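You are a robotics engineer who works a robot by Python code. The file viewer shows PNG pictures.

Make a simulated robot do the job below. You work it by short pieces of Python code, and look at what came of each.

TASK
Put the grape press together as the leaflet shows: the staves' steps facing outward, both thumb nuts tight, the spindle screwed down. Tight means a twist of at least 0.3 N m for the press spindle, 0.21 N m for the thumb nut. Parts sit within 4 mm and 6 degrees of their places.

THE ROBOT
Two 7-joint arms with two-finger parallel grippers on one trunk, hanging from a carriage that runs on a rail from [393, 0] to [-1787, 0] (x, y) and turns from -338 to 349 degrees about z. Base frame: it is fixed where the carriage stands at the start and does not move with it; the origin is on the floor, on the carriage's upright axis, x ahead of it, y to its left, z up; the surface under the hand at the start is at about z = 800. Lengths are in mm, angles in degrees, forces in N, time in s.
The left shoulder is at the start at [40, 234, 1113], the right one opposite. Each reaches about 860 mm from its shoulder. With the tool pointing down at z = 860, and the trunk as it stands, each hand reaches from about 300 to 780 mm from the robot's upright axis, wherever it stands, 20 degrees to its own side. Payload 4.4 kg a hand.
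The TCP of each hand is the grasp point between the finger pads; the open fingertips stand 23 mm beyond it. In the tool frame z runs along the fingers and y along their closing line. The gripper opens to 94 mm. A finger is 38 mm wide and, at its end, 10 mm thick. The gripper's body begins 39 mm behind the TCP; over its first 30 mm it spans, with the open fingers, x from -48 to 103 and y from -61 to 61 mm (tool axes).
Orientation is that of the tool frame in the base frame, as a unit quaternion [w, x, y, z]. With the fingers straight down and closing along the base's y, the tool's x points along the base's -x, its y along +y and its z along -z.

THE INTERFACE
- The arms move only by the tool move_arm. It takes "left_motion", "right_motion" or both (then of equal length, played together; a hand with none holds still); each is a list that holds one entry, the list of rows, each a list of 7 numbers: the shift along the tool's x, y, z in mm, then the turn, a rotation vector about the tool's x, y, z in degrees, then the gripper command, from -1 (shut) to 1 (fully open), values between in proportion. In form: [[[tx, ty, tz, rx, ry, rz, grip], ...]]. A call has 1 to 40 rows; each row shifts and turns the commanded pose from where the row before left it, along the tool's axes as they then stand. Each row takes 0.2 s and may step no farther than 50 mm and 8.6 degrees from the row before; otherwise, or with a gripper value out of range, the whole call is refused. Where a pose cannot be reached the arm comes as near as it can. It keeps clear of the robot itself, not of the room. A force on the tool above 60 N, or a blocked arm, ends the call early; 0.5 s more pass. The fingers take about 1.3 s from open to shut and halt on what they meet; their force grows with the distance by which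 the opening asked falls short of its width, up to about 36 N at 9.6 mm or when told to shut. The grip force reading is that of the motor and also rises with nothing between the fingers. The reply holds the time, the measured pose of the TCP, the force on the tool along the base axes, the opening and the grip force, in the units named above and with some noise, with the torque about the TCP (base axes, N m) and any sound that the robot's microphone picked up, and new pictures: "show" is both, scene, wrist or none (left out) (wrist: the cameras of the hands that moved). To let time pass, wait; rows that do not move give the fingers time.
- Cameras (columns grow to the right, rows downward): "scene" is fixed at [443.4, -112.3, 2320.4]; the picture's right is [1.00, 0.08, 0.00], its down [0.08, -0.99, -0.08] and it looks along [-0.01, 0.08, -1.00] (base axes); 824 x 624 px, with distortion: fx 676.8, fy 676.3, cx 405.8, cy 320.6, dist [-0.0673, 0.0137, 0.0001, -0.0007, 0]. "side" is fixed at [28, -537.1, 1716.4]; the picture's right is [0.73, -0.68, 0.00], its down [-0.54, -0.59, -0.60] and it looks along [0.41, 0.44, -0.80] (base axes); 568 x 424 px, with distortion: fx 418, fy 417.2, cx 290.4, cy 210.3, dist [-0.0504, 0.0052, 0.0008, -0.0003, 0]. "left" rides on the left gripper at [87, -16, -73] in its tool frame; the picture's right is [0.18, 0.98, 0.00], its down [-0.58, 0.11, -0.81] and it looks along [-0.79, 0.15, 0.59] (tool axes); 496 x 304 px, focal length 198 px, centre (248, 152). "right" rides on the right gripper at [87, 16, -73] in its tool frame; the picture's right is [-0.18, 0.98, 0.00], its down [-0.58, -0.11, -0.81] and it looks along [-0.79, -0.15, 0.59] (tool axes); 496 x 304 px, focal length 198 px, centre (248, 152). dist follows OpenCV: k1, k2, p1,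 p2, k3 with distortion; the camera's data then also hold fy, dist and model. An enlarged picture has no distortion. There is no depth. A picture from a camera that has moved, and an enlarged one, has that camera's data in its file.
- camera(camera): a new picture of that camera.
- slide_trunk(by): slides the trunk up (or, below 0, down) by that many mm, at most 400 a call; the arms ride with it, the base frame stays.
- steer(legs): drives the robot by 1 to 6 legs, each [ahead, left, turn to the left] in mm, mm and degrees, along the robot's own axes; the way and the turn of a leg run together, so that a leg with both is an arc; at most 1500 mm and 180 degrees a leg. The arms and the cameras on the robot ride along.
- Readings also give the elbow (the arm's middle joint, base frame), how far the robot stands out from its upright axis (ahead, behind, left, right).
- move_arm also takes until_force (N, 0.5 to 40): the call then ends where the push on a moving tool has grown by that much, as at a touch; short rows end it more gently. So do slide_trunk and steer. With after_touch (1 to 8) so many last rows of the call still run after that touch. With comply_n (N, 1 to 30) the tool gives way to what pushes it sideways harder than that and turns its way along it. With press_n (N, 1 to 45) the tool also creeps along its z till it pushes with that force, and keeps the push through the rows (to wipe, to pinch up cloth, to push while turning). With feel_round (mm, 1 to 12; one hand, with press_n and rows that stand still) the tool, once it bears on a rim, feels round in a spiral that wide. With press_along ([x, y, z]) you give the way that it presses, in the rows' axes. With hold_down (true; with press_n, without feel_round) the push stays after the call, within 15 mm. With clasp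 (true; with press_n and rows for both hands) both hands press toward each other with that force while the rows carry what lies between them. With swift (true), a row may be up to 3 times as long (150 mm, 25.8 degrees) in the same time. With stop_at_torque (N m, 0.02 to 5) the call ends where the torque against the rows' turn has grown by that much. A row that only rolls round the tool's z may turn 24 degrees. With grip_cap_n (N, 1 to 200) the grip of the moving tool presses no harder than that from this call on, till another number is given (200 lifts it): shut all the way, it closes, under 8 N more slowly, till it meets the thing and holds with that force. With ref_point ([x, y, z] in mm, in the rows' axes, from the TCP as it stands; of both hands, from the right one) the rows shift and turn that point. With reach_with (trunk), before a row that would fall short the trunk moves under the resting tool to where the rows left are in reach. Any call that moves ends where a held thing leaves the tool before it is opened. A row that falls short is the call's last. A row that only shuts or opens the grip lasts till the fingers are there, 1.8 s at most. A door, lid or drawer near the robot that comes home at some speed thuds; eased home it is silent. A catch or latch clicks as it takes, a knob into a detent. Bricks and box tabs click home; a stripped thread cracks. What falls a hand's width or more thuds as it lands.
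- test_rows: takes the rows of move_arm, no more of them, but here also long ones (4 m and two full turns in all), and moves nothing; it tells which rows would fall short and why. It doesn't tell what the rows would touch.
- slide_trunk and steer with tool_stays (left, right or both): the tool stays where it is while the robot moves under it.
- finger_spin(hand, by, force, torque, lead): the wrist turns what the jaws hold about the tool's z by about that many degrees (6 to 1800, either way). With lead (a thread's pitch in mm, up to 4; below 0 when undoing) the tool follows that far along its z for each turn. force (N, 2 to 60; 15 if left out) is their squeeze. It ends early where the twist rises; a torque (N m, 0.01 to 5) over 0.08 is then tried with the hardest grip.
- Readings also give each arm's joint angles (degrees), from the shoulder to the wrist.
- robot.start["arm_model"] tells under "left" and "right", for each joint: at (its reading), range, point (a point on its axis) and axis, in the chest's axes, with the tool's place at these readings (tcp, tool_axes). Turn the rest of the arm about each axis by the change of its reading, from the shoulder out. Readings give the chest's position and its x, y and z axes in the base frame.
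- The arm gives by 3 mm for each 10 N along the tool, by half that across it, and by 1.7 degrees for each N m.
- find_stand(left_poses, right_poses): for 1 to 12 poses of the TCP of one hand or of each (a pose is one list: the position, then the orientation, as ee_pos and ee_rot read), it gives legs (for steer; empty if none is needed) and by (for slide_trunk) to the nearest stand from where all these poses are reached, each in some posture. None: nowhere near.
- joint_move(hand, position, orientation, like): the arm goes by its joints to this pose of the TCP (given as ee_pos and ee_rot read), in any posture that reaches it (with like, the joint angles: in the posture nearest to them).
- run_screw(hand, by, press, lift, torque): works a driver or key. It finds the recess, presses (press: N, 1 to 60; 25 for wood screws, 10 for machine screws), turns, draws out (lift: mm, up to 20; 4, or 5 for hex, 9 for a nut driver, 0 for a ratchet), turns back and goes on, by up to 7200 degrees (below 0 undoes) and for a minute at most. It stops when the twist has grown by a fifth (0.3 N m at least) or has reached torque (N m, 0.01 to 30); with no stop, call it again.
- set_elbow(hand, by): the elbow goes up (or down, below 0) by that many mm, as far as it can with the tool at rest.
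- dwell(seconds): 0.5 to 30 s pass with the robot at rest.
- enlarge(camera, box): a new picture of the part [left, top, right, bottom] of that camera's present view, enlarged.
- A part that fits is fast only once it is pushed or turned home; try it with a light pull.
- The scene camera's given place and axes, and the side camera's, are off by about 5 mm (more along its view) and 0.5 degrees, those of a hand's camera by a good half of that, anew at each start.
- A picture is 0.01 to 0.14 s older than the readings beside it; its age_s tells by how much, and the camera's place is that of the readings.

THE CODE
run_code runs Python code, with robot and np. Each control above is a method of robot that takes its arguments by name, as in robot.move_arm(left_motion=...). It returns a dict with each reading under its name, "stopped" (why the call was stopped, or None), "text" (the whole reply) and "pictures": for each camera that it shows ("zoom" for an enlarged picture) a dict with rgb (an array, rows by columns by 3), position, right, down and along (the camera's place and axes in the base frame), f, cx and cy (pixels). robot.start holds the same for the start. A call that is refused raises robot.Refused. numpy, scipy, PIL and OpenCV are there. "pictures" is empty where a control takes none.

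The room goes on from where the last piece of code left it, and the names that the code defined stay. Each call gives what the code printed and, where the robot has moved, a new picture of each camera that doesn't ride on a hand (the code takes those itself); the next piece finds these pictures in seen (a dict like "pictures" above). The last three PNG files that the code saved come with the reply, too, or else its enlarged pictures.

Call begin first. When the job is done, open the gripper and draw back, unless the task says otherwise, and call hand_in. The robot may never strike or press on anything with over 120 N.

Request:
begin()

```text
The code runs in /workdir/runs/start0.
t: 0.0
left_ee_pos: [463.0, 384.5, 1173.8]
left_ee_rot: [0.0, 0.0, 1.0, 0.0]
left_force: [0.4, 0.1, -0.1]
left_wrist_torque: [0.0, 0.0, -0.01]
left_opening: 94.2
left_finger_force: 0.0
left_joint angles: [111.2, 62.9, -81.4, 99.5, 105.3, -115.2, 40.8]
left_elbow: [223.5, 554.6, 1190.4]
right_ee_pos: [580.6, -80.5, 1182.6]
right_ee_rot: [0.0, 0.0, 1.0, 0.0]
right_force: [1.1, 0.0, -0.4]
right_wrist_torque: [-0.01, 0.0, -0.03]
right_opening: 93.7
right_finger_force: 0.1
right_joint angles: [102.8, 16.2, -71.0, 70.5, 94.7, -115.2, 57.3]
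right_elbow: [395.1, -311.5, 1205.7]
trunk travel left (down, up): [-250.0, 520.0]
robot x, y, heading: [0.8, 2.2, -0.1]
stands out: [634.0, 94.0, 626.0, 392.0]
chest position: [-0.2, 0.3, 1112.3]
chest axes: [[1.0, 0.0, 0.0], [0.0, 1.0, 0.0], [0.0, 0.0, 1.0]]
at 0 s; pictures: scene, side
```

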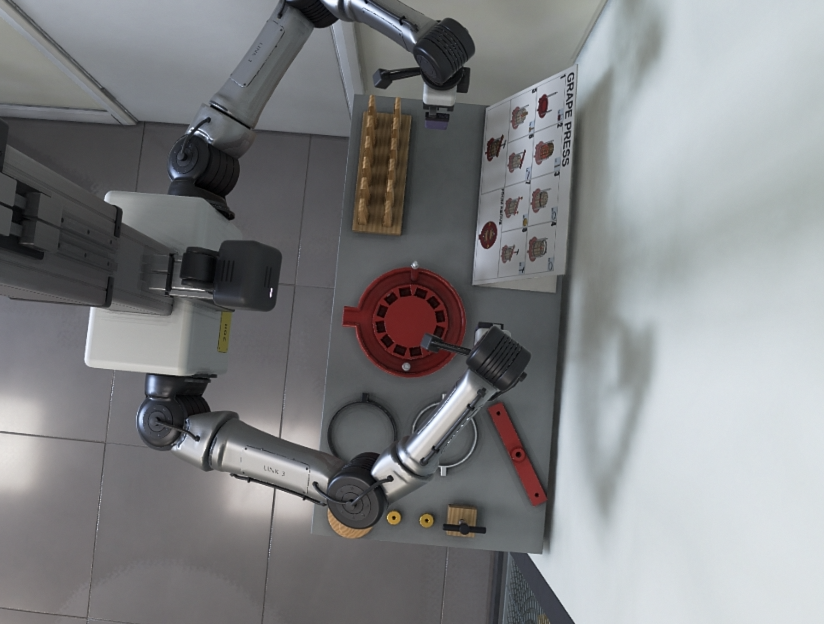

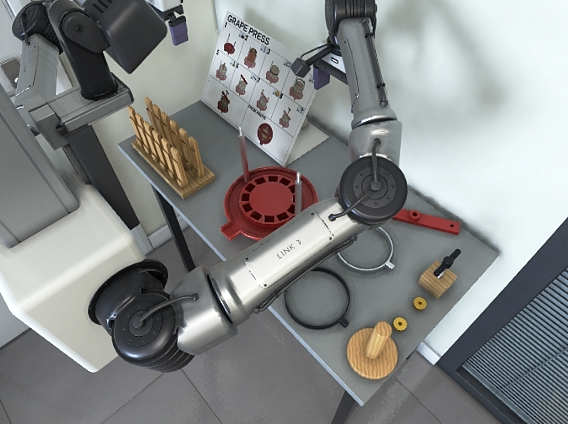

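```python
from PIL import Image
import cv2, json
print(robot.start.keys())
print(robot.start['arm_model'])
def save(p,name): Image.fromarray(p['rgb']).save(name)
r=robot.enlarge(camera='side',box=[195,5,335,165]); save(r['pictures']['zoom'],'a.png'); print(r['pictures']['zoom']['rgb'].shape)
r=robot.enlarge(camera='scene',box=[465,60,585,295]); im=Image.fromarray(r['pictures']['zoom']['rgb']).rotate(90,expand=True); im.save('b.png'); print(im.size)
r=robot.enlarge(camera='scene',box=[310,230,570,560]); save(r['pictures']['zoom'],'c.png')
```

```text
dict_keys(['stopped', 'text', 't', 'left_ee_pos', 'left_ee_rot', 'left_force', 'left_wrist_torque', 'left_opening', 'left_finger_force', 'left_joint angles', 'left_elbow', 'right_ee_pos', 'right_ee_rot', 'right_force', 'right_wrist_torque', 'right_opening', 'right_finger_force', 'right_joint angles', 'right_elbow', 'trunk travel left (down, up)', 'robot x, y, heading', 'stands out', 'chest position', 'chest axes', 'pictures', 'arm_model'])
{'left': {'at': [111.25, 62.85, -81.37, 99.48, 105.29, -115.17, 40.82], 'range': [[-66.0, 170.0], [-23.0, 147.0], [-147.0, 147.0], [2.0, 144.0], [-164.0, 164.0], [-115.0, 115.0], [-172.0, 172.0]], 'point': [[40.0, 161.4, 0.0], [40.0, 234.4, 0.0], [87.8, 334.3, 18.6], [223.2, 553.5, 76.3], [311.6, 517.0, 128.1], [463.3, 386.1, 222.2], [463.3, 386.1, 167.2]], 'axis': [[0.0, -1.0, 0.0], [-0.3624, 0.0, 0.932], [-0.4253, -0.8898, -0.1654], [0.4828, -0.0685, -0.8731], [-0.6851, 0.5915, -0.4252], [-0.6536, -0.7569, 0.0001], [0.0001, 0.0, 1.0]], 'slides': [False, False, False, False, False, False, False], 'tcp': [463.2, 386.1, 60.2], 'tool_axes': [[-1.0, -0.0001, 0.0001], [-0.0001, 1.0, 0.0], [-0.0001, 0.0, -1.0]]}, 'right': {'at': [102.83, 16.24, -71.05, 70.49, 94.74, -115.17, 57.34], 'range': [[-66.0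, 170.0], [-23.0, 147.0], [-147.0, 147.0], [2.0, 144.0], [-164.0, 164.0], [-115.0, 115.0], [-172.0, 172.0]], 'point': [[40.0, -161.4, 0.0], [40.0, -234.3, 0.0], [145.2, -265.8, 24.0], [396.4, -310.7, 91.6], [472.9, -249.0, 138.2], [580.9, -80.3, 232.3], [580.9, -80.3, 177.3]], 'axis': [[0.0, -1.0, 0.0], [0.222, 0.0, -0.975], [0.9361, -0.2797, 0.2132], [-0.2986, -0.3118, 0.902], [0.4879, 0.7624, 0.425], [0.8421, -0.5393, 0.0007], [0.0004, -0.0006, -1.0]], 'slides': [False, False, False, False, False, False, False], 'tcp': [580.9, -80.4, 70.3], 'tool_axes': [[-1.0, -0.0004, -0.0004], [-0.0004, 1.0, -0.0006], [0.0004, -0.0006, -1.0]]}}
(421, 568, 3)
(626, 824)
at 0 s; pictures: a.png, b.png, c.png
```

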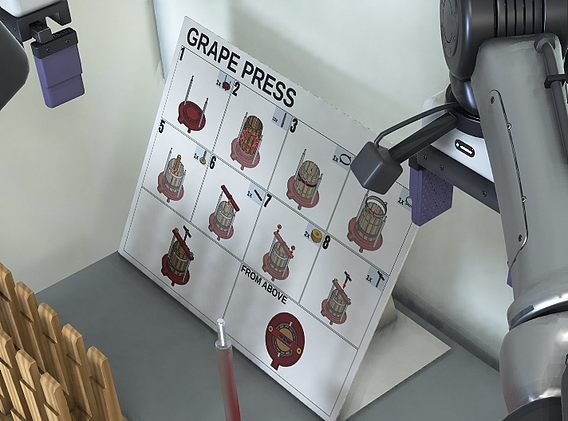

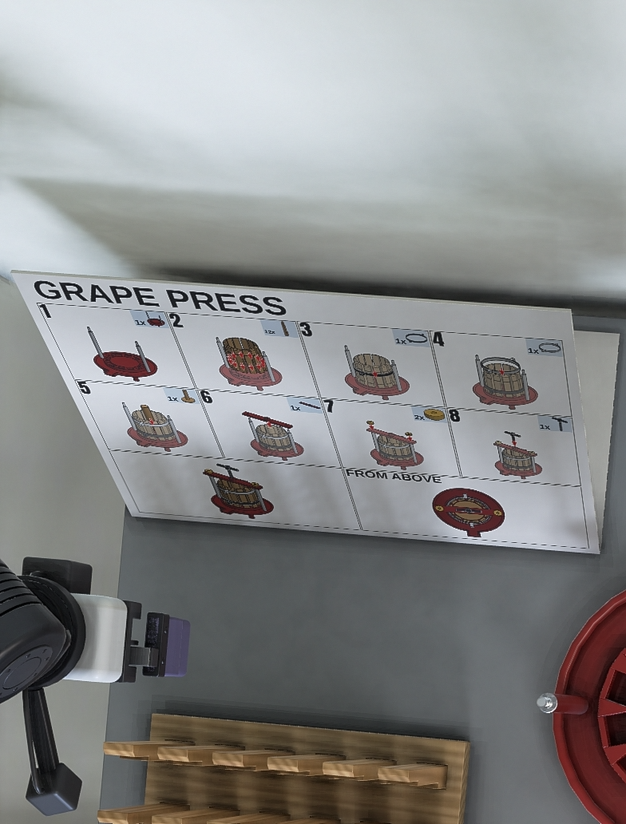

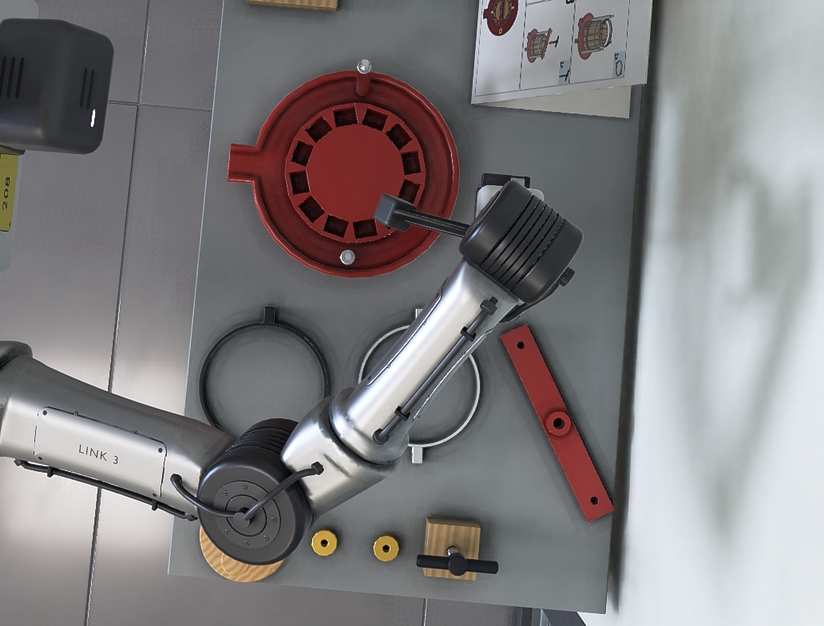

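```python
def zoom(cam,box):
    r=robot.enlarge(camera=cam,box=box); return r['pictures']['zoom']
p=zoom('scene',[495,70,575,175]); im=Image.fromarray(p['rgb']).rotate(90,expand=True); print(im.size); im=im.resize((im.size[0]*2,im.size[1]*2),Image.LANCZOS); im.crop((0,250,im.size[0],1400)).save('a.png')
p=zoom('scene',[490,175,570,280]); im=Image.fromarray(p['rgb']).rotate(90,expand=True); im=im.resize((im.size[0]*2,im.size[1]*2),Image.LANCZOS); im.crop((0,250,im.size[0],1400)).save('b.png')
p=zoom('side',[200,30,315,160]); im=Image.fromarray(p['rgb']); im=im.resize((im.size[0]*3,im.size[1]*3),Image.LANCZOS); im.save('c.png')
```

```text
(626, 824)
at 0 s; pictures: a.png, b.png, c.png
```

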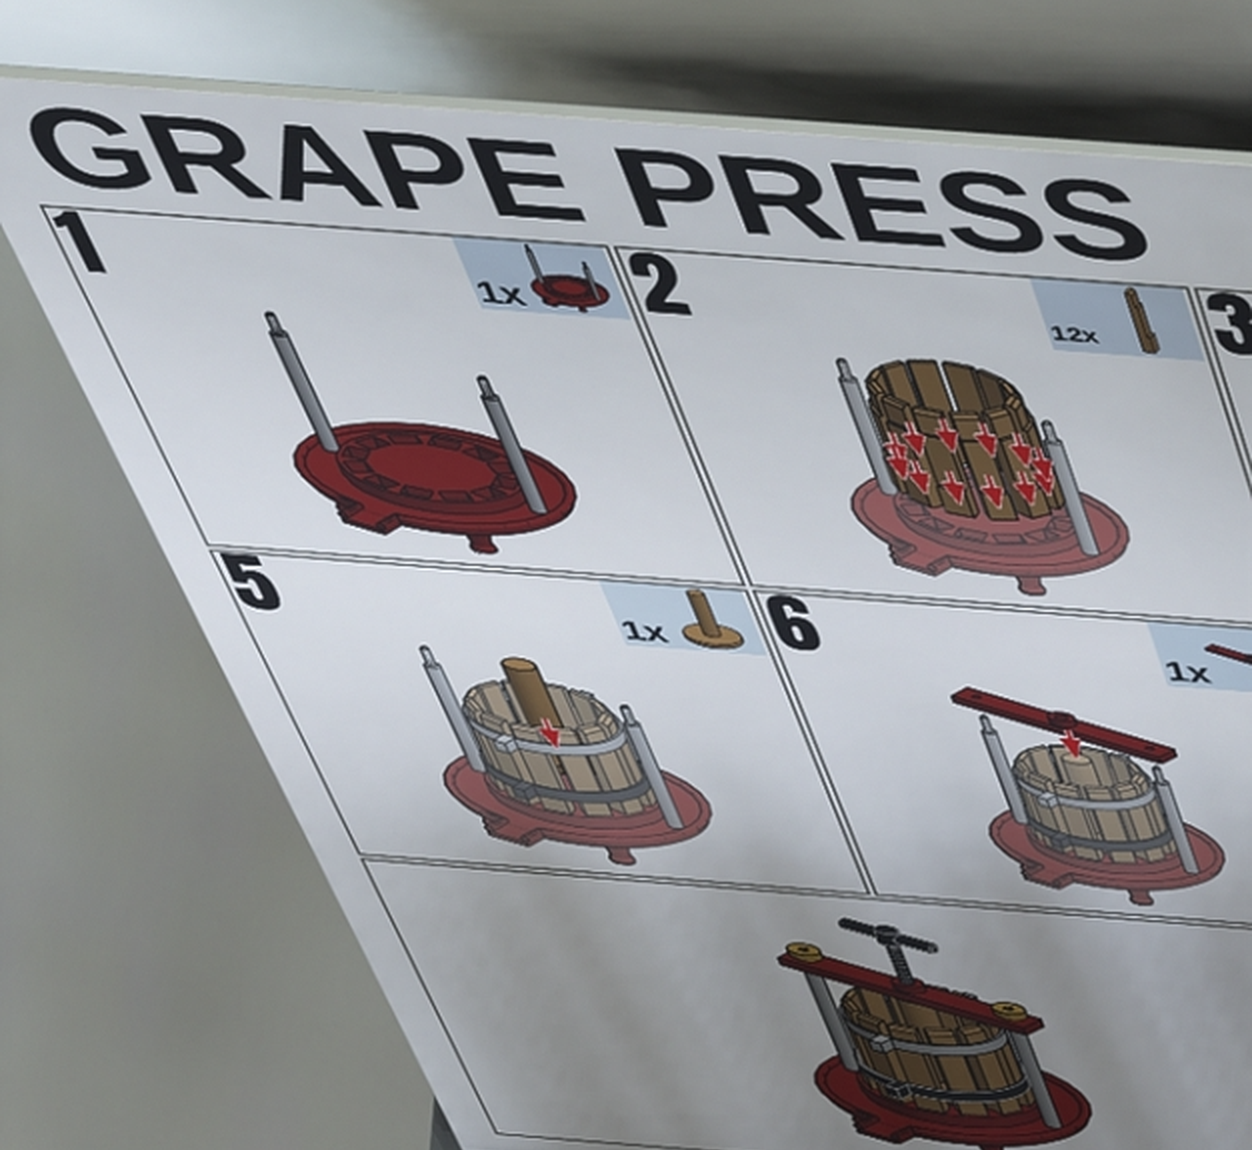

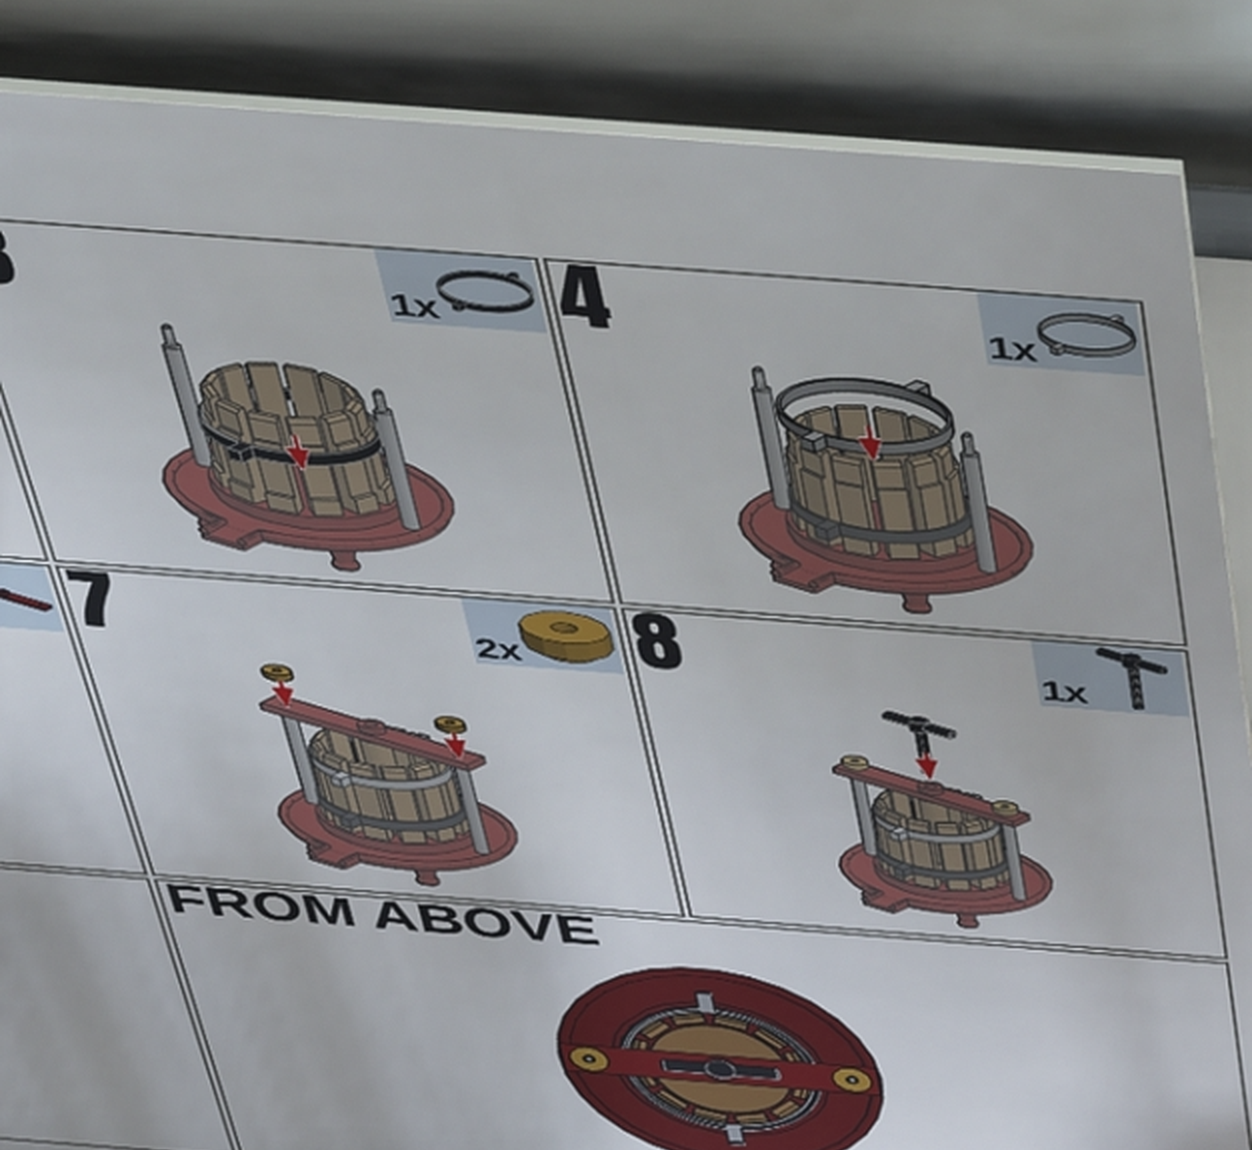

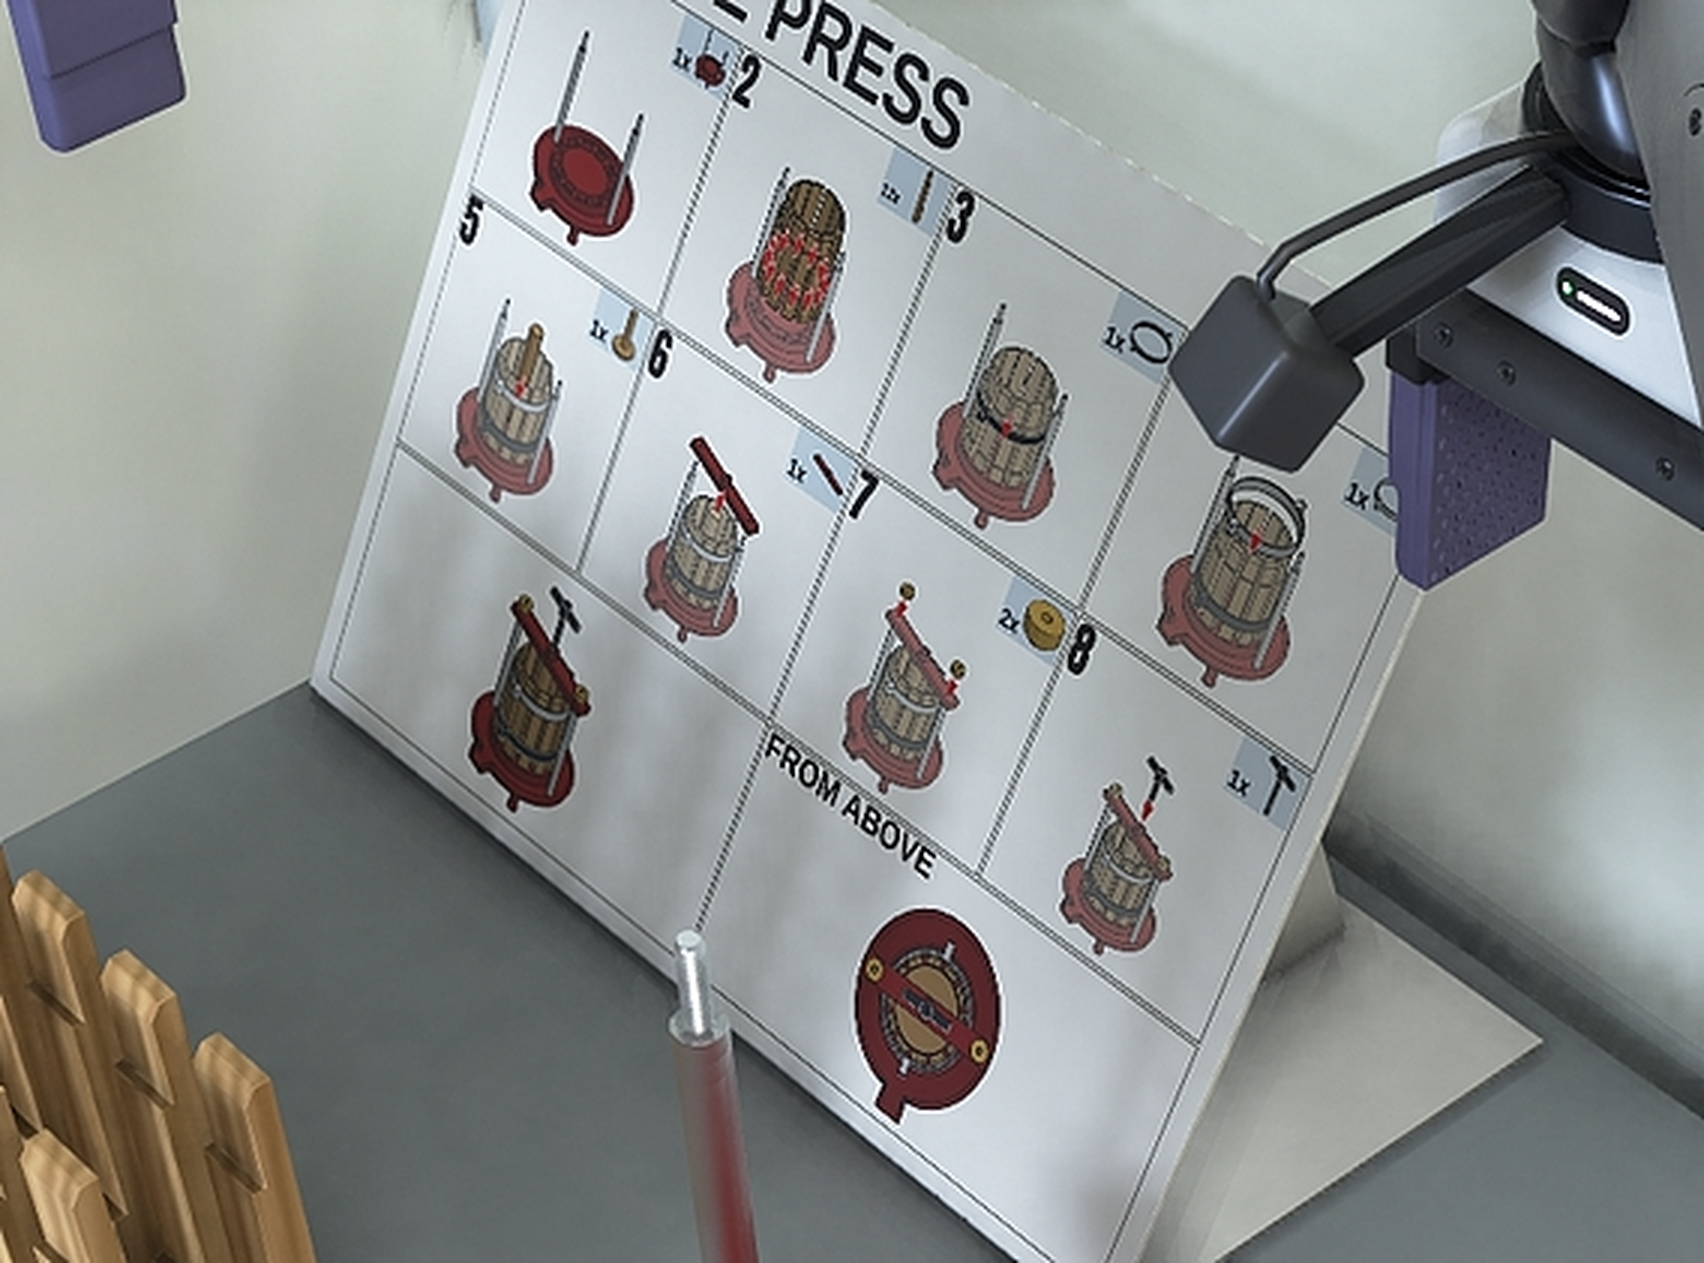

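```python
def big(p,name,s=2,rot=0):
    im=Image.fromarray(p['rgb'])
    if rot: im=im.rotate(rot,expand=True)
    im=im.resize((int(im.size[0]*s),int(im.size[1]*s)),Image.LANCZOS); im.save(name)
pz1=zoom('side',[120,90,225,205]); big(pz1,'a.png',2.5)
pz2=zoom('scene',[335,88,435,240]); big(pz2,'b.png',2)
pz3=zoom('scene',[335,252,475,385]); big(pz3,'c.png',2)
print({k:v for k,v in pz3.items() if k!='rgb'})
print({k:v for k,v in robot.start['pictures']['scene'].items() if k!='rgb'})
print({k:v for k,v in robot.start['pictures']['side'].items() if k!='rgb'})
```

```text
{'position': array([ 443.4, -112.3, 2320.4]), 'right': array([0.9964, 0.0847, 0.    ]), 'down': array([ 0.0844, -0.9935, -0.0758]), 'along': array([-0.0064,  0.0756, -0.9971]), 'f': 3177.9, 'cx': 415.5, 'cy': 322.8, 'age_s': 0.019}
{'position': array([ 443.4, -112.3, 2320.4]), 'right': array([0.9964, 0.0847, 0.    ]), 'down': array([ 0.0844, -0.9935, -0.0758]), 'along': array([-0.0064,  0.0756, -0.9971]), 'f': 676.8, 'cx': 405.8, 'cy': 320.6, 'fy': 676.3, 'dist': array([-0.0673,  0.0137,  0.0001, -0.0007,  0.    ]), 'model': 'radial', 'age_s': 0.019}
{'position': array([  28. , -537.1, 1716.4]), 'right': array([ 0.735, -0.678,  0.   ]), 'down': array([-0.542 , -0.5875, -0.6009]), 'along': array([ 0.4074,  0.4417, -0.7993]), 'f': 418.0, 'cx': 290.4, 'cy': 210.3, 'fy': 417.2, 'dist': array([-0.0504,  0.0052,  0.0008, -0.0003,  0.    ]), 'model': 'radial', 'age_s': 0.036}
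at 0 s; pictures: a.png, b.png, c.png
```

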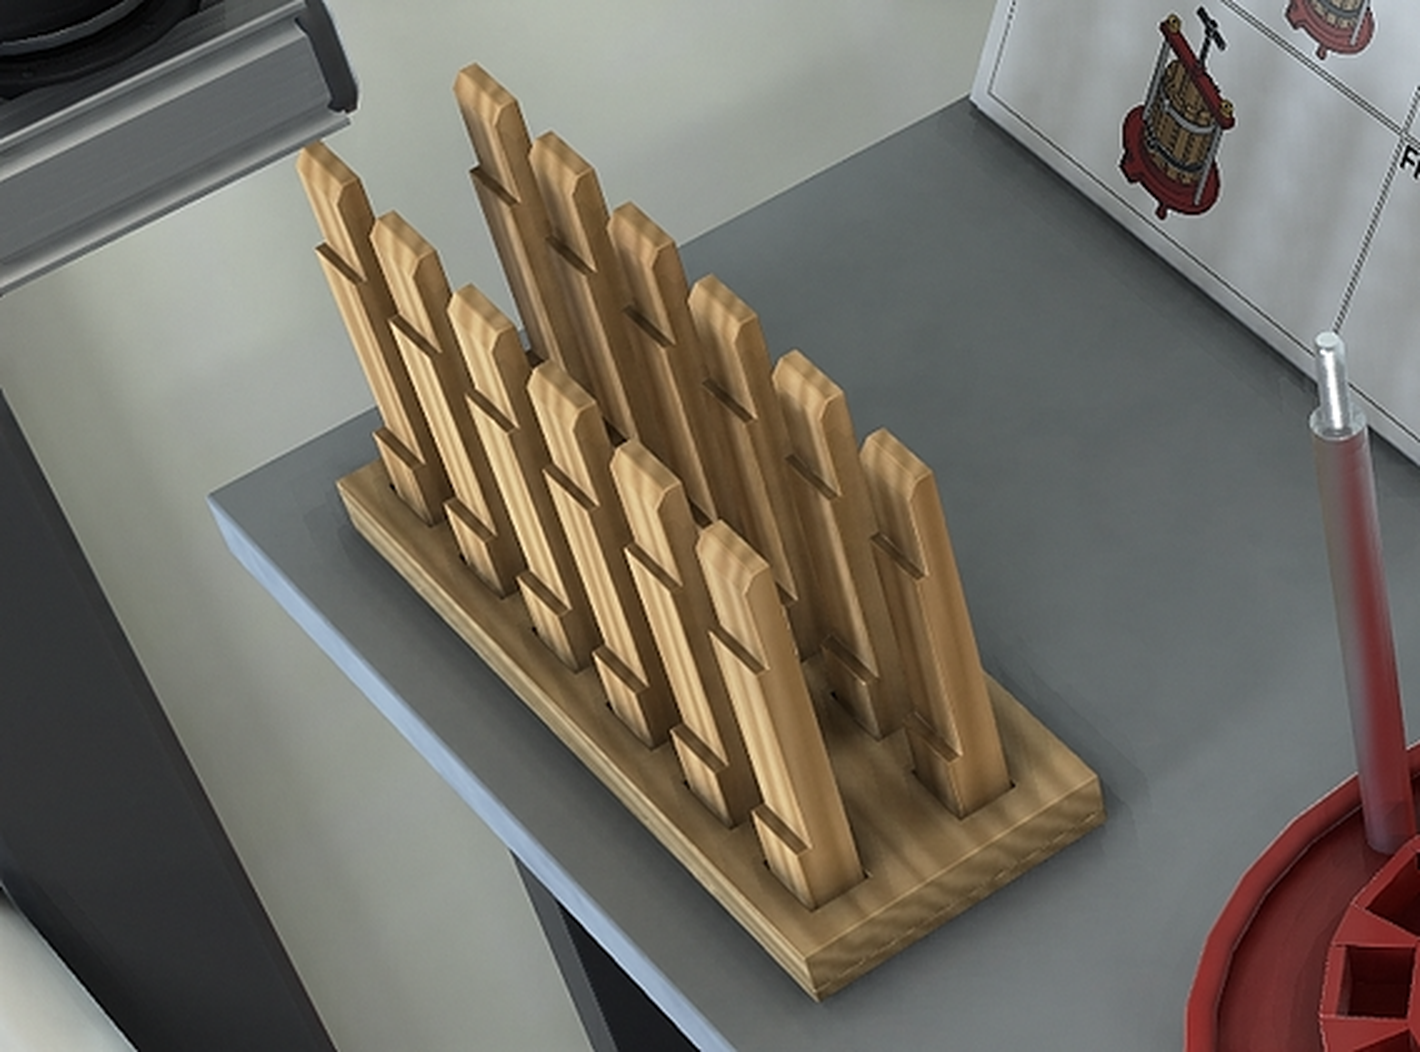

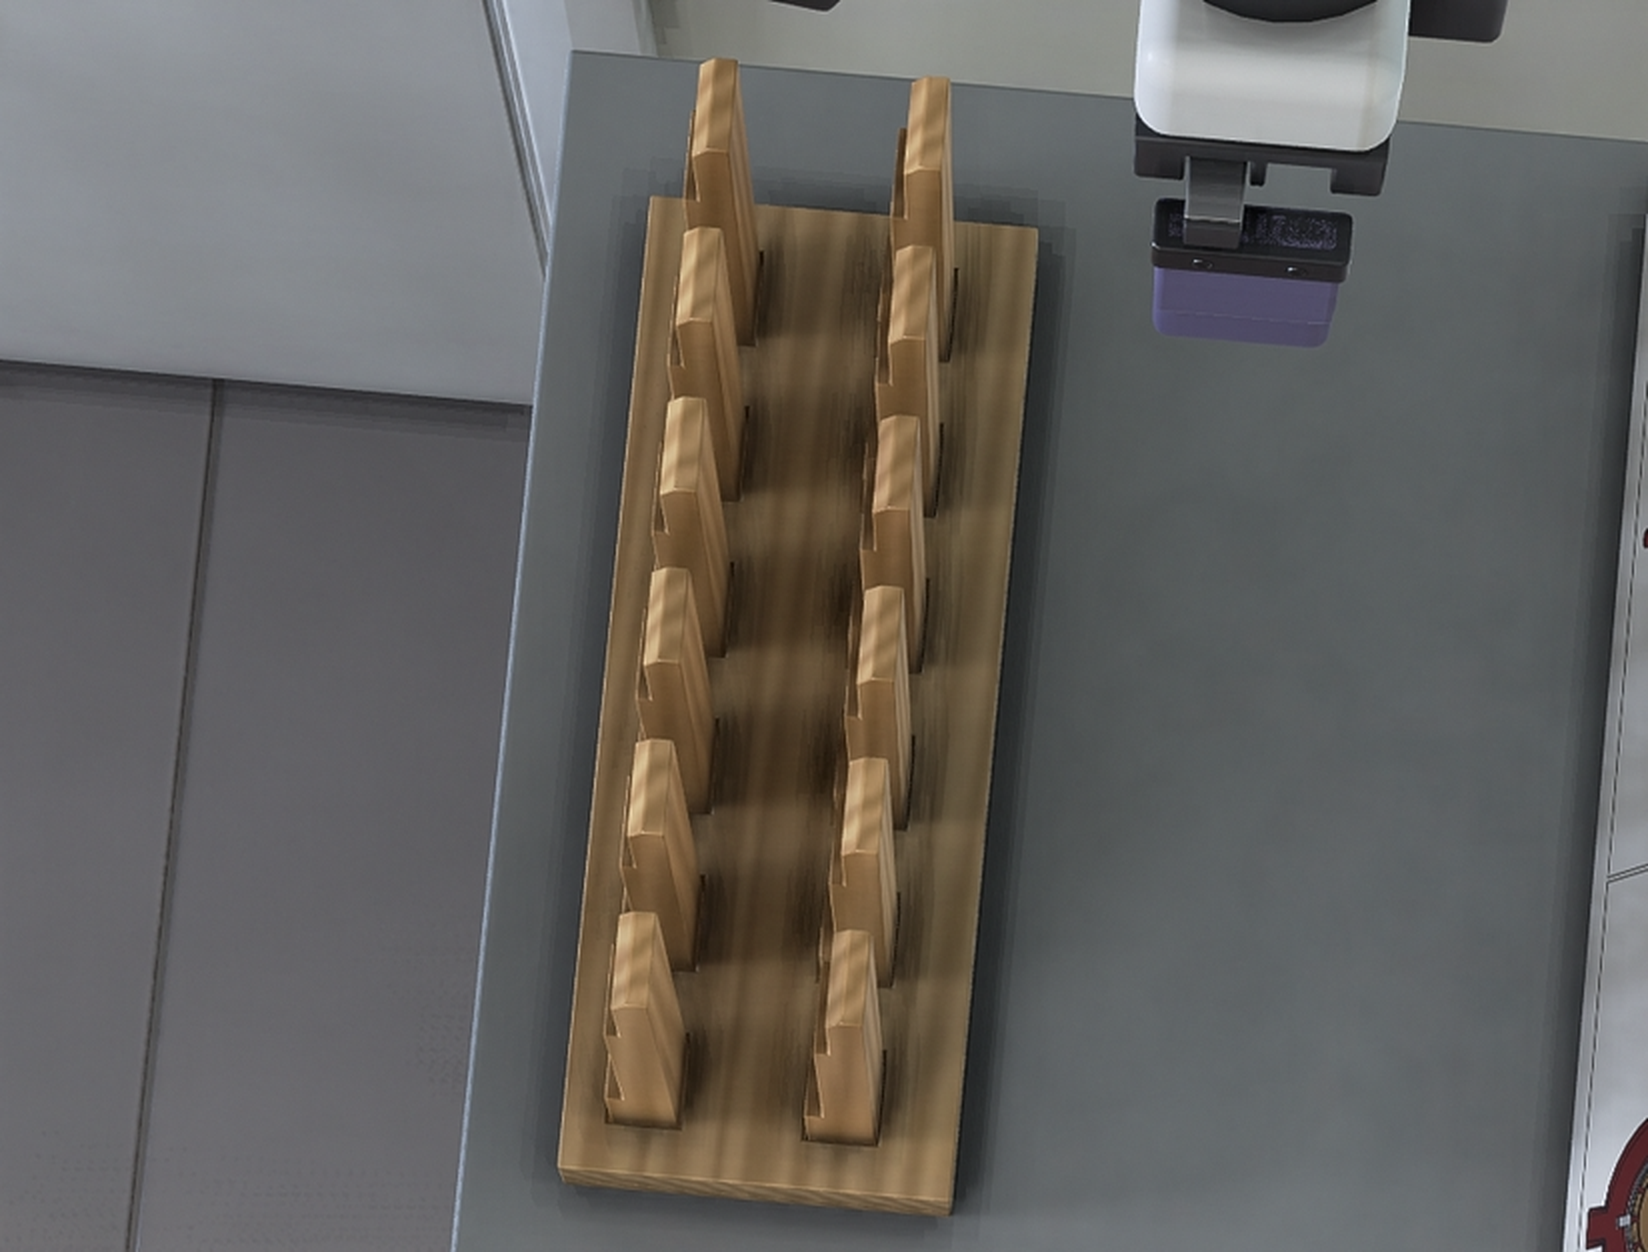

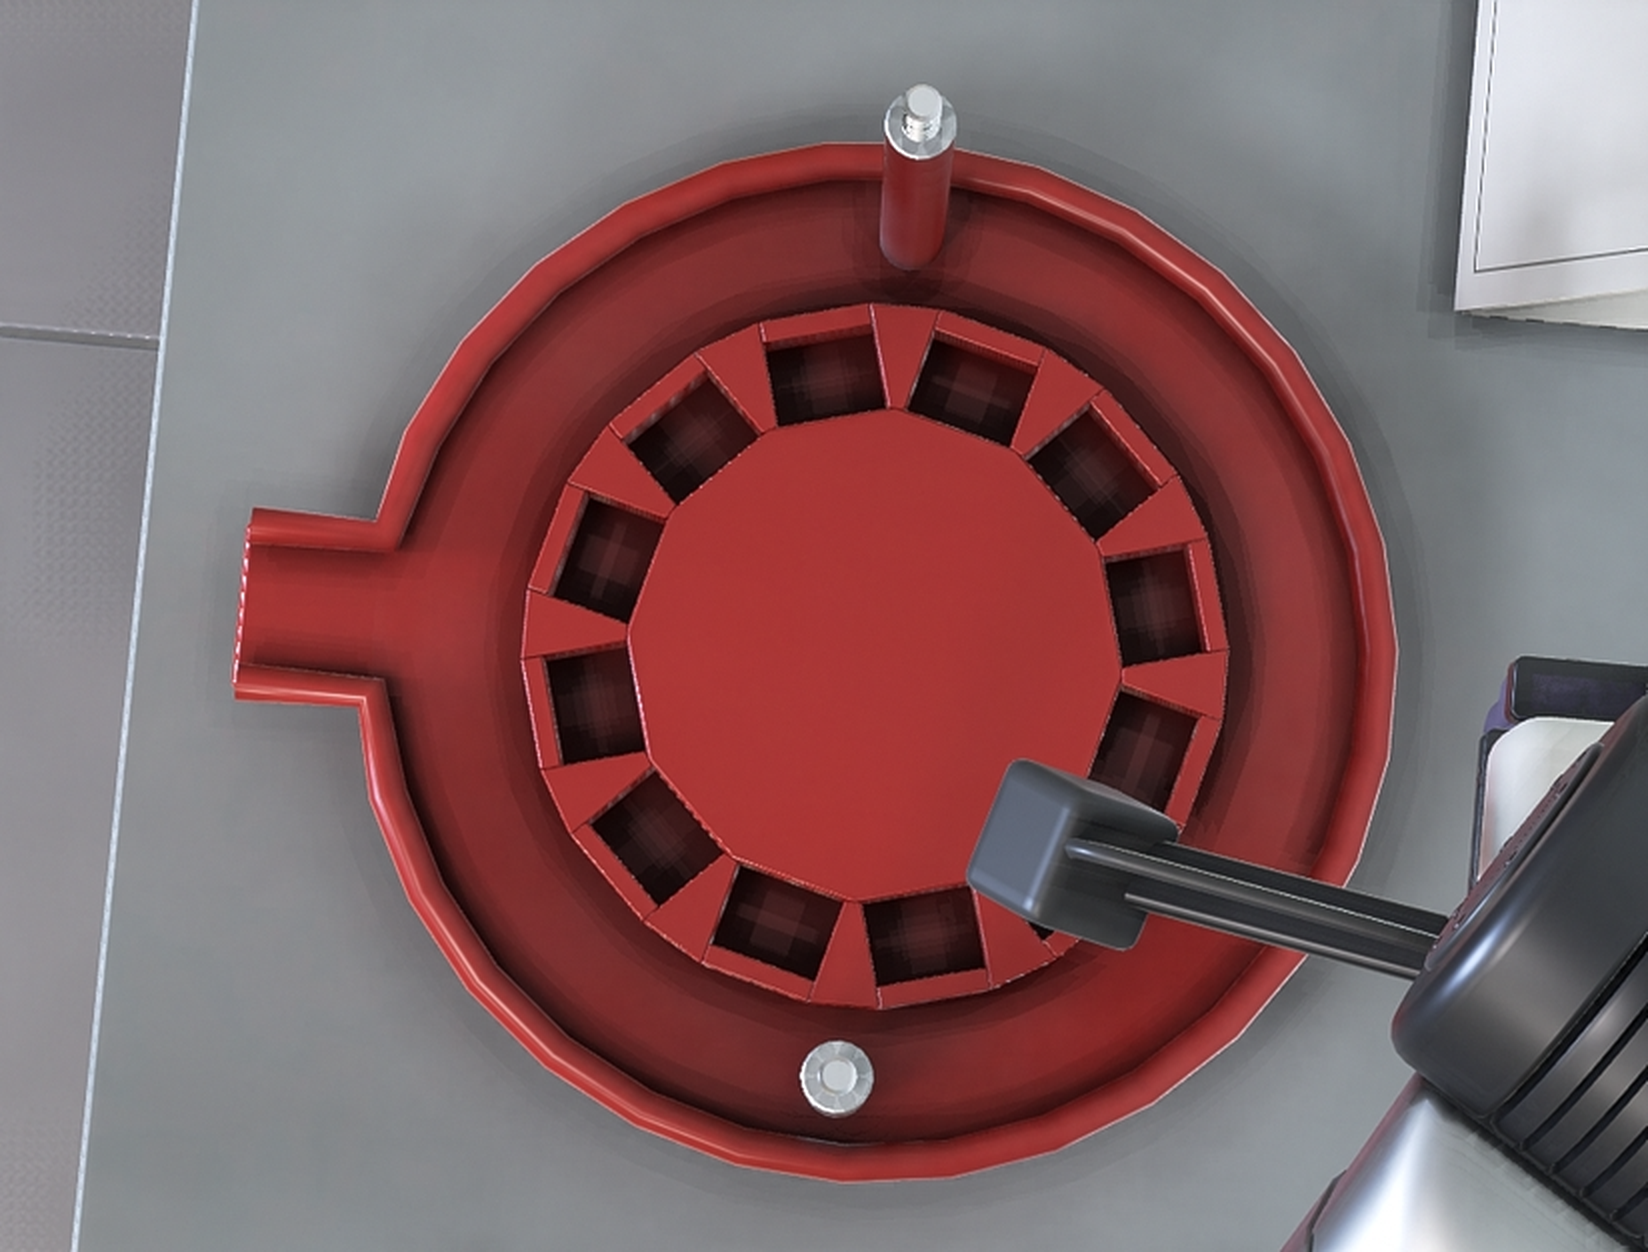

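```python
lib = r'''
import numpy as np, cv2
from PIL import Image, ImageDraw
from scipy.spatial.transform import Rotation as Rot
np.set_printoptions(precision=2,suppress=True,linewidth=160)
def q2R(q): return Rot.from_quat([q[1],q[2],q[3],q[0]]).as_matrix()
def R2q(R):
    x,y,z,w=Rot.from_matrix(R).as_quat(); return [float(w),float(x),float(y),float(z)]
RD=np.diag([-1.,1.,-1.])
def Rz(a): return Rot.from_euler('z',a,degrees=True).as_matrix()
def Rx(a): return Rot.from_euler('x',a,degrees=True).as_matrix()
def Ry(a): return Rot.from_euler('y',a,degrees=True).as_matrix()
def Rdown(yaw): return Rz(yaw)@RD
def yawof(R): 
    M=R@RD.T; return np.degrees(np.arctan2(M[1,0],M[0,0]))
def camR(p):
    M=np.array([p['right'],p['down'],p['along']],float)
    U,_,V=np.linalg.svd(M); return U@V
def ray(p,u,v):
    x=(u-p['cx'])/p['f']; y=(v-p['cy'])/p.get('fy',p['f'])
    if 'dist' in p:
        pt=cv2.undistortPoints(np.array([[[x,y]]],float),np.eye(3),np.array(p['dist'],float))[0,0]; x,y=pt
    d=camR(p).T@np.array([x,y,1.]); return np.array(p['position'],float),d/np.linalg.norm(d)
def onz(p,u,v,z):
    o,d=ray(p,u,v); return o+d*(z-o[2])/d[2]
def proj(p,X):
    X=np.atleast_2d(np.array(X,float)); c=(X-np.array(p['position']))@camR(p).T
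    if 'dist' in p:
        K=np.array([[p['f'],0,p['cx']],[0,p.get('fy',p['f']),p['cy']],[0,0,1.]])
        return cv2.projectPoints(c,np.zeros(3),np.zeros(3),K,np.array(p['dist'],float))[0][:,0]
    return np.c_[c[:,0]/c[:,2]*p['f']+p['cx'],c[:,1]/c[:,2]*p.get('fy',p['f'])+p['cy']]
def tri(rays):
    A=np.zeros((3,3));b=np.zeros(3)
    for o,d in rays:
        M=np.eye(3)-np.outer(d,d);A+=M;b+=M@o
    X=np.linalg.solve(A,b)
    return X,[float(np.linalg.norm(np.cross(X-o,d))) for o,d in rays]
def unb(u,v,s): return ((u+0.5)/s-0.5,(v+0.5)/s-0.5)
def big(p,name,s=2,rot=0):
    im=Image.fromarray(p['rgb'])
    if rot: im=im.rotate(rot,expand=True)
    im=im.resize((int(im.size[0]*s),int(im.size[1]*s)),Image.LANCZOS); im.save(name)
'''
open('lib.py','w').write(lib); exec(lib)
def zoom(cam,box):
    r=robot.enlarge(camera=cam,box=[int(b) for b in box]); return r['pictures']['zoom']
def cam(c): return robot.camera(camera=c)['pictures'][c]
pl=cam('left'); pr=cam('right')
big(pl,'a.png',2.5); big(pr,'b.png',2.5)
print({k:v for k,v in pl.items() if k!='rgb'})
print(robot.camera(camera='left')['text'])
# post top left
print(tri([ray(pz3,*unb(924,102,2)),ray(pz1,*unb(1329,341,2.5))]))
print(tri([ray(pz3,*unb(920,124,2)),ray(pz1,*unb(1338,424,2.5))]))
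# stave tops
print(tri([ray(pz2,*unb(636,960,2)),ray(pz1,*unb(738,545,2.5))]))
print(tri([ray(pz2,*unb(851,975,2)),ray(pz1,*unb(902,453,2.5))]))
print(tri([ray(pz2,*unb(716,105,2)),ray(pz1,*unb(332,160,2.5))]))
print(tri([ray(pz2,*unb(930,123,2)),ray(pz1,*unb(490,85,2.5))]))
# rack corners top
print(tri([ray(pz2,*unb(558,1166,2)),ray(pz1,*unb(808,960,2.5))]))
print(tri([ray(pz2,*unb(953,1198,2)),ray(pz1,*unb(1100,775,2.5))]))
print(tri([ray(pz2,*unb(650,197,2)),ray(pz1,*unb(337,482,2.5))]))
print(tri([ray(pz2,*unb(572,50,2)),ray(pz1,*unb(210,495,2.5))]))
```

```text
{'position': array([ 375.6,  371. , 1246.3]), 'right': array([-0.18,  0.98,  0.  ]), 'down': array([0.58, 0.11, 0.81]), 'along': array([ 0.79,  0.15, -0.59]), 'f': 198.2, 'cx': 248.0, 'cy': 152.0, 'age_s': 0.03}
taken
(array([ 446.15,   93.57, 1052.03]), [2.1167834552866323, 2.1167834552865523])
(array([ 445.73,   93.65, 1023.23]), [2.1140302999853557, 2.114030299985466])
(array([326.19, 219.01, 967.42]), [0.9703819436173385, 0.9703819436172995])
(array([380.67, 219.29, 967.32]), [1.7650434755665598, 1.7650434755665967])
(array([326.19, 438.58, 971.13]), [0.03227185712341254, 0.03227185712344379])
(array([380.62, 438.63, 970.33]), [0.36972341288273325, 0.36972341288267396])
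(array([298.21, 193.6 , 829.63]), [1.2407260115124603, 1.2407260115125402])
(array([407.28, 193.35, 831.09]), [1.5962746465046647, 1.5962746465048567])
(array([297.98, 466.55, 835.72]), [0.5877299757163488, 0.5877299757162204])
(array([269.93, 515.97, 813.1 ]), [0.7240784899068777, 0.7240784899066528])
at 0 s; pictures: a.png, b.png
```

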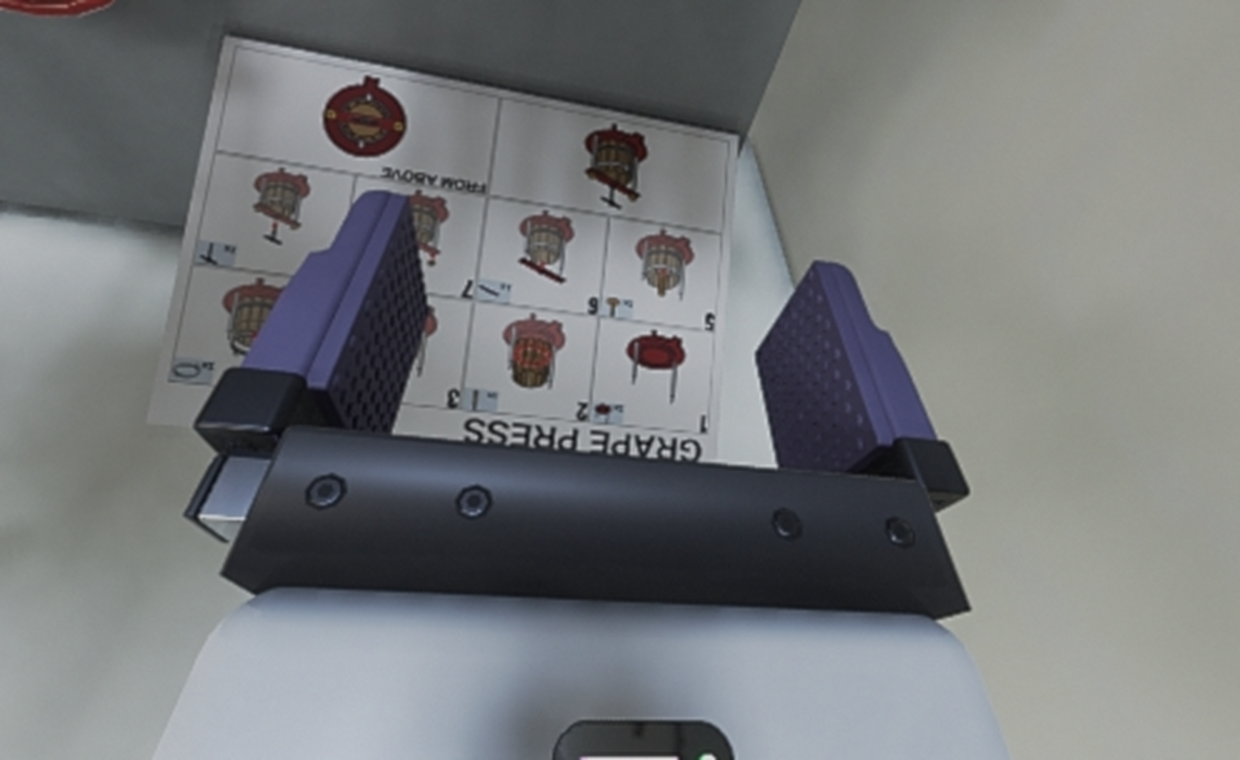

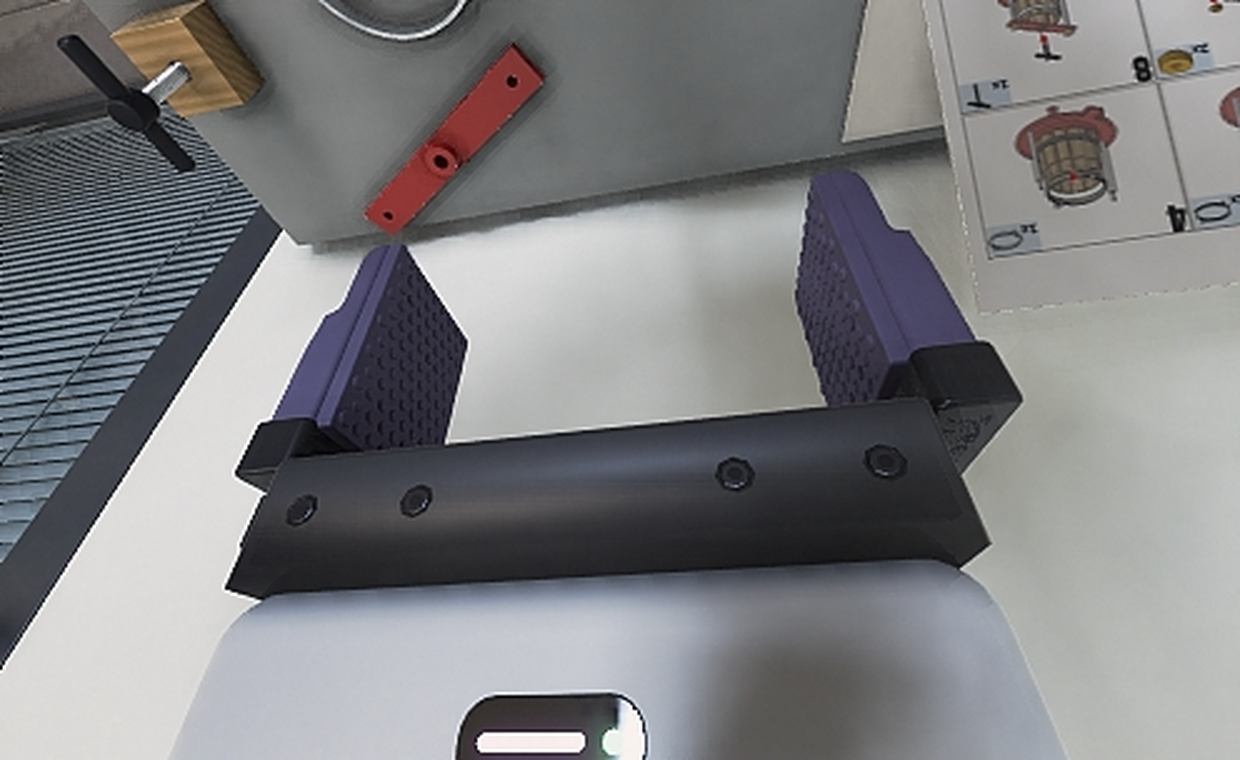

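```python
lib2 = r'''
S={'last':robot.start,'grip':{'left':1.0,'right':1.0}}
def upd(r):
    if 'left_ee_pos' in r: S['last']=r
    return r
def pose(h,r=None):
    r=r or S['last']; return np.array(r[h+'_ee_pos'],float),q2R(r[h+'_ee_rot'])
def gcmd(mm): return float(np.clip(mm/47.-1,-1,1))
def mkrows(p0,R0,p1,R1,g,step=30,astep=7,nmin=1,ease=False):
    p0=np.array(p0,float);p1=np.array(p1,float)
    rv=Rot.from_matrix(R0.T@R1).as_rotvec(); ang=np.degrees(np.linalg.norm(rv))
    n=max(nmin,int(np.ceil(np.linalg.norm(p1-p0)/step)),int(np.ceil(ang/astep)))
    ts=np.linspace(0,1,n+1)
    if ease and n>=2:
        w=np.r_[0.35,0.7,np.ones(max(n-2,0)),0.7,0.35]; w=w; ts=np.r_[0,np.cumsum(w)/w.sum()]
    rows=[];Rp=R0;pp=p0
    for t in ts[1:]:
        p=p0+(p1-p0)*t; R=R0@Rot.from_rotvec(rv*t).as_matrix()
        rows.append([float(x) for x in np.r_[Rp.T@(p-pp),np.degrees(Rot.from_matrix(Rp.T@R).as_rotvec()),g]]); Rp=R;pp=p
    return rows
def brief(r,h):
    p,R=pose(h,r); tilt=np.degrees(np.arccos(np.clip(-R[2,2],-1,1)))
    s=f"t={r['t']:.1f} {h} p={p} yaw={yawof(R):.1f} tilt={tilt:.1f} F={r[h+'_force']} T={r[h+'_wrist_torque']} op={r[h+'_opening']} gf={r[h+'_finger_force']}"
    if r.get('stopped'): s+=' STOP:'+str(r['stopped'])
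    for l in r['text'].split('\n'):
        if 'sound' in l.lower() or 'heard' in l.lower() or 'short' in l.lower(): s+=' | '+l
    print(s)
def mv(h,rows,quiet=False,**kw):
    r=None
    for i in range(0,len(rows),40):
        r=upd(robot.move_arm(**{h+'_motion':[rows[i:i+40]]},**kw)); S['grip'][h]=rows[min(i+39,len(rows)-1)][6]
        if r.get('stopped'): break
    if not quiet or r.get('stopped'): brief(r,h)
    return r
def goto(h,p1,R1=None,g=None,step=35,astep=7,fix=0,quiet=False,ease=True,**kw):
    p0,R0=pose(h)
    if R1 is None: R1=R0
    if np.isscalar(R1): R1=Rdown(R1)
    if g is None: g=S['grip'][h]
    r=mv(h,mkrows(p0,R0,p1,R1,g,step,astep,ease=ease),quiet=quiet or fix>0,**kw)
    for i in range(fix):
        if r.get('stopped'): break
        p0,R0=pose(h)
        if np.linalg.norm(p0-p1)>15: print('FAR from target',p0,p1); break
        r=mv(h,mkrows(p0,R0,p1,R1,g,step,astep),quiet=quiet or i<fix-1,**kw)
    return r
def grip(h,g,**kw):
    return mv(h,[[0,0,0,0,0,0,float(g)]],**kw)
def trows(h,wps):
    p0,R0=pose(h); rows=[]
    for p,R in wps:
        if np.isscalar(R): R=Rdown(R)
        rows+=mkrows(p0,R0,p,R,S['grip'][h],step=100,astep=30); p0,R0=np.array(p,float),R
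    r=robot.test_rows(**{h+'_motion':[rows]}); return r['text']
def zoom(cam,box):
    r=robot.enlarge(camera=cam,box=[int(round(b)) for b in box]); return r['pictures']['zoom']
def cam(c): return robot.camera(camera=c)['pictures'][c]
'''
open('lib2.py','w').write(lib2); exec(lib2)
print(trows('right',[([400,-560,1180],0)]))
print(trows('right',[([250,-600,1180],-30)]))
r=goto('right',[500,-200,1180],0)
print(r['text'])
```

```text
every row is in reach
right hand would fall short: row 6, 7 (row 6: joint 1, 6 at its end (1 is at the shoulder); short by 70.0 mm and 3.0 degrees; another posture of the arm reaches the last pose; with reach_with the robot looks for a place from which the rows are in reach)
t=1.8 right p=[ 500.2 -200.  1181.5] yaw=0.0 tilt=0.1 F=[0.2, -0.6, -1.1] T=[-0.01, 0.0, 0.0] op=93.7 gf=0.1
t: 1.8
left_ee_pos: [462.9, 384.3, 1173.7]
left_ee_rot: [0.0, 0.0, 1.0, 0.0]
left_force: [0.5, 0.6, -0.1]
left_wrist_torque: [0.01, -0.01, -0.01]
left_opening: 94.2
left_finger_force: 0.1
left_joint angles: [111.2, 62.9, -81.4, 99.5, 105.3, -115.1, 40.8]
left_elbow: [220.8, 557.7, 1188.2]
right_ee_pos: [500.2, -200.0, 1181.5]
right_ee_rot: [0.001, 0.0, 1.0, 0.0]
right_force: [0.2, -0.6, -1.1]
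right_wrist_torque: [-0.01, 0.0, 0.0]
right_opening: 93.7
right_finger_force: 0.1
right_joint angles: [117.4, 40.2, -91.4, 96.1, 112.9, -103.7, 58.4]
right_elbow: [312.8, -452.1, 1255.2]
right joints allow a turn about the tool's z of: [120.0, -230.0]
trunk travel left (down, up): [-250.0, 520.0]
robot x, y, heading: [0.8, 2.2, -0.1]
stands out: [553.0, 94.0, 626.0, 523.0]
chest position: [-0.3, 0.0, 1112.7]
chest axes: [[1.0, 0.0, -0.0001], [0.0, 1.0, -0.0002], [0.0001, 0.0002, 1.0]]
at 2 s; pictures: scene, side
```

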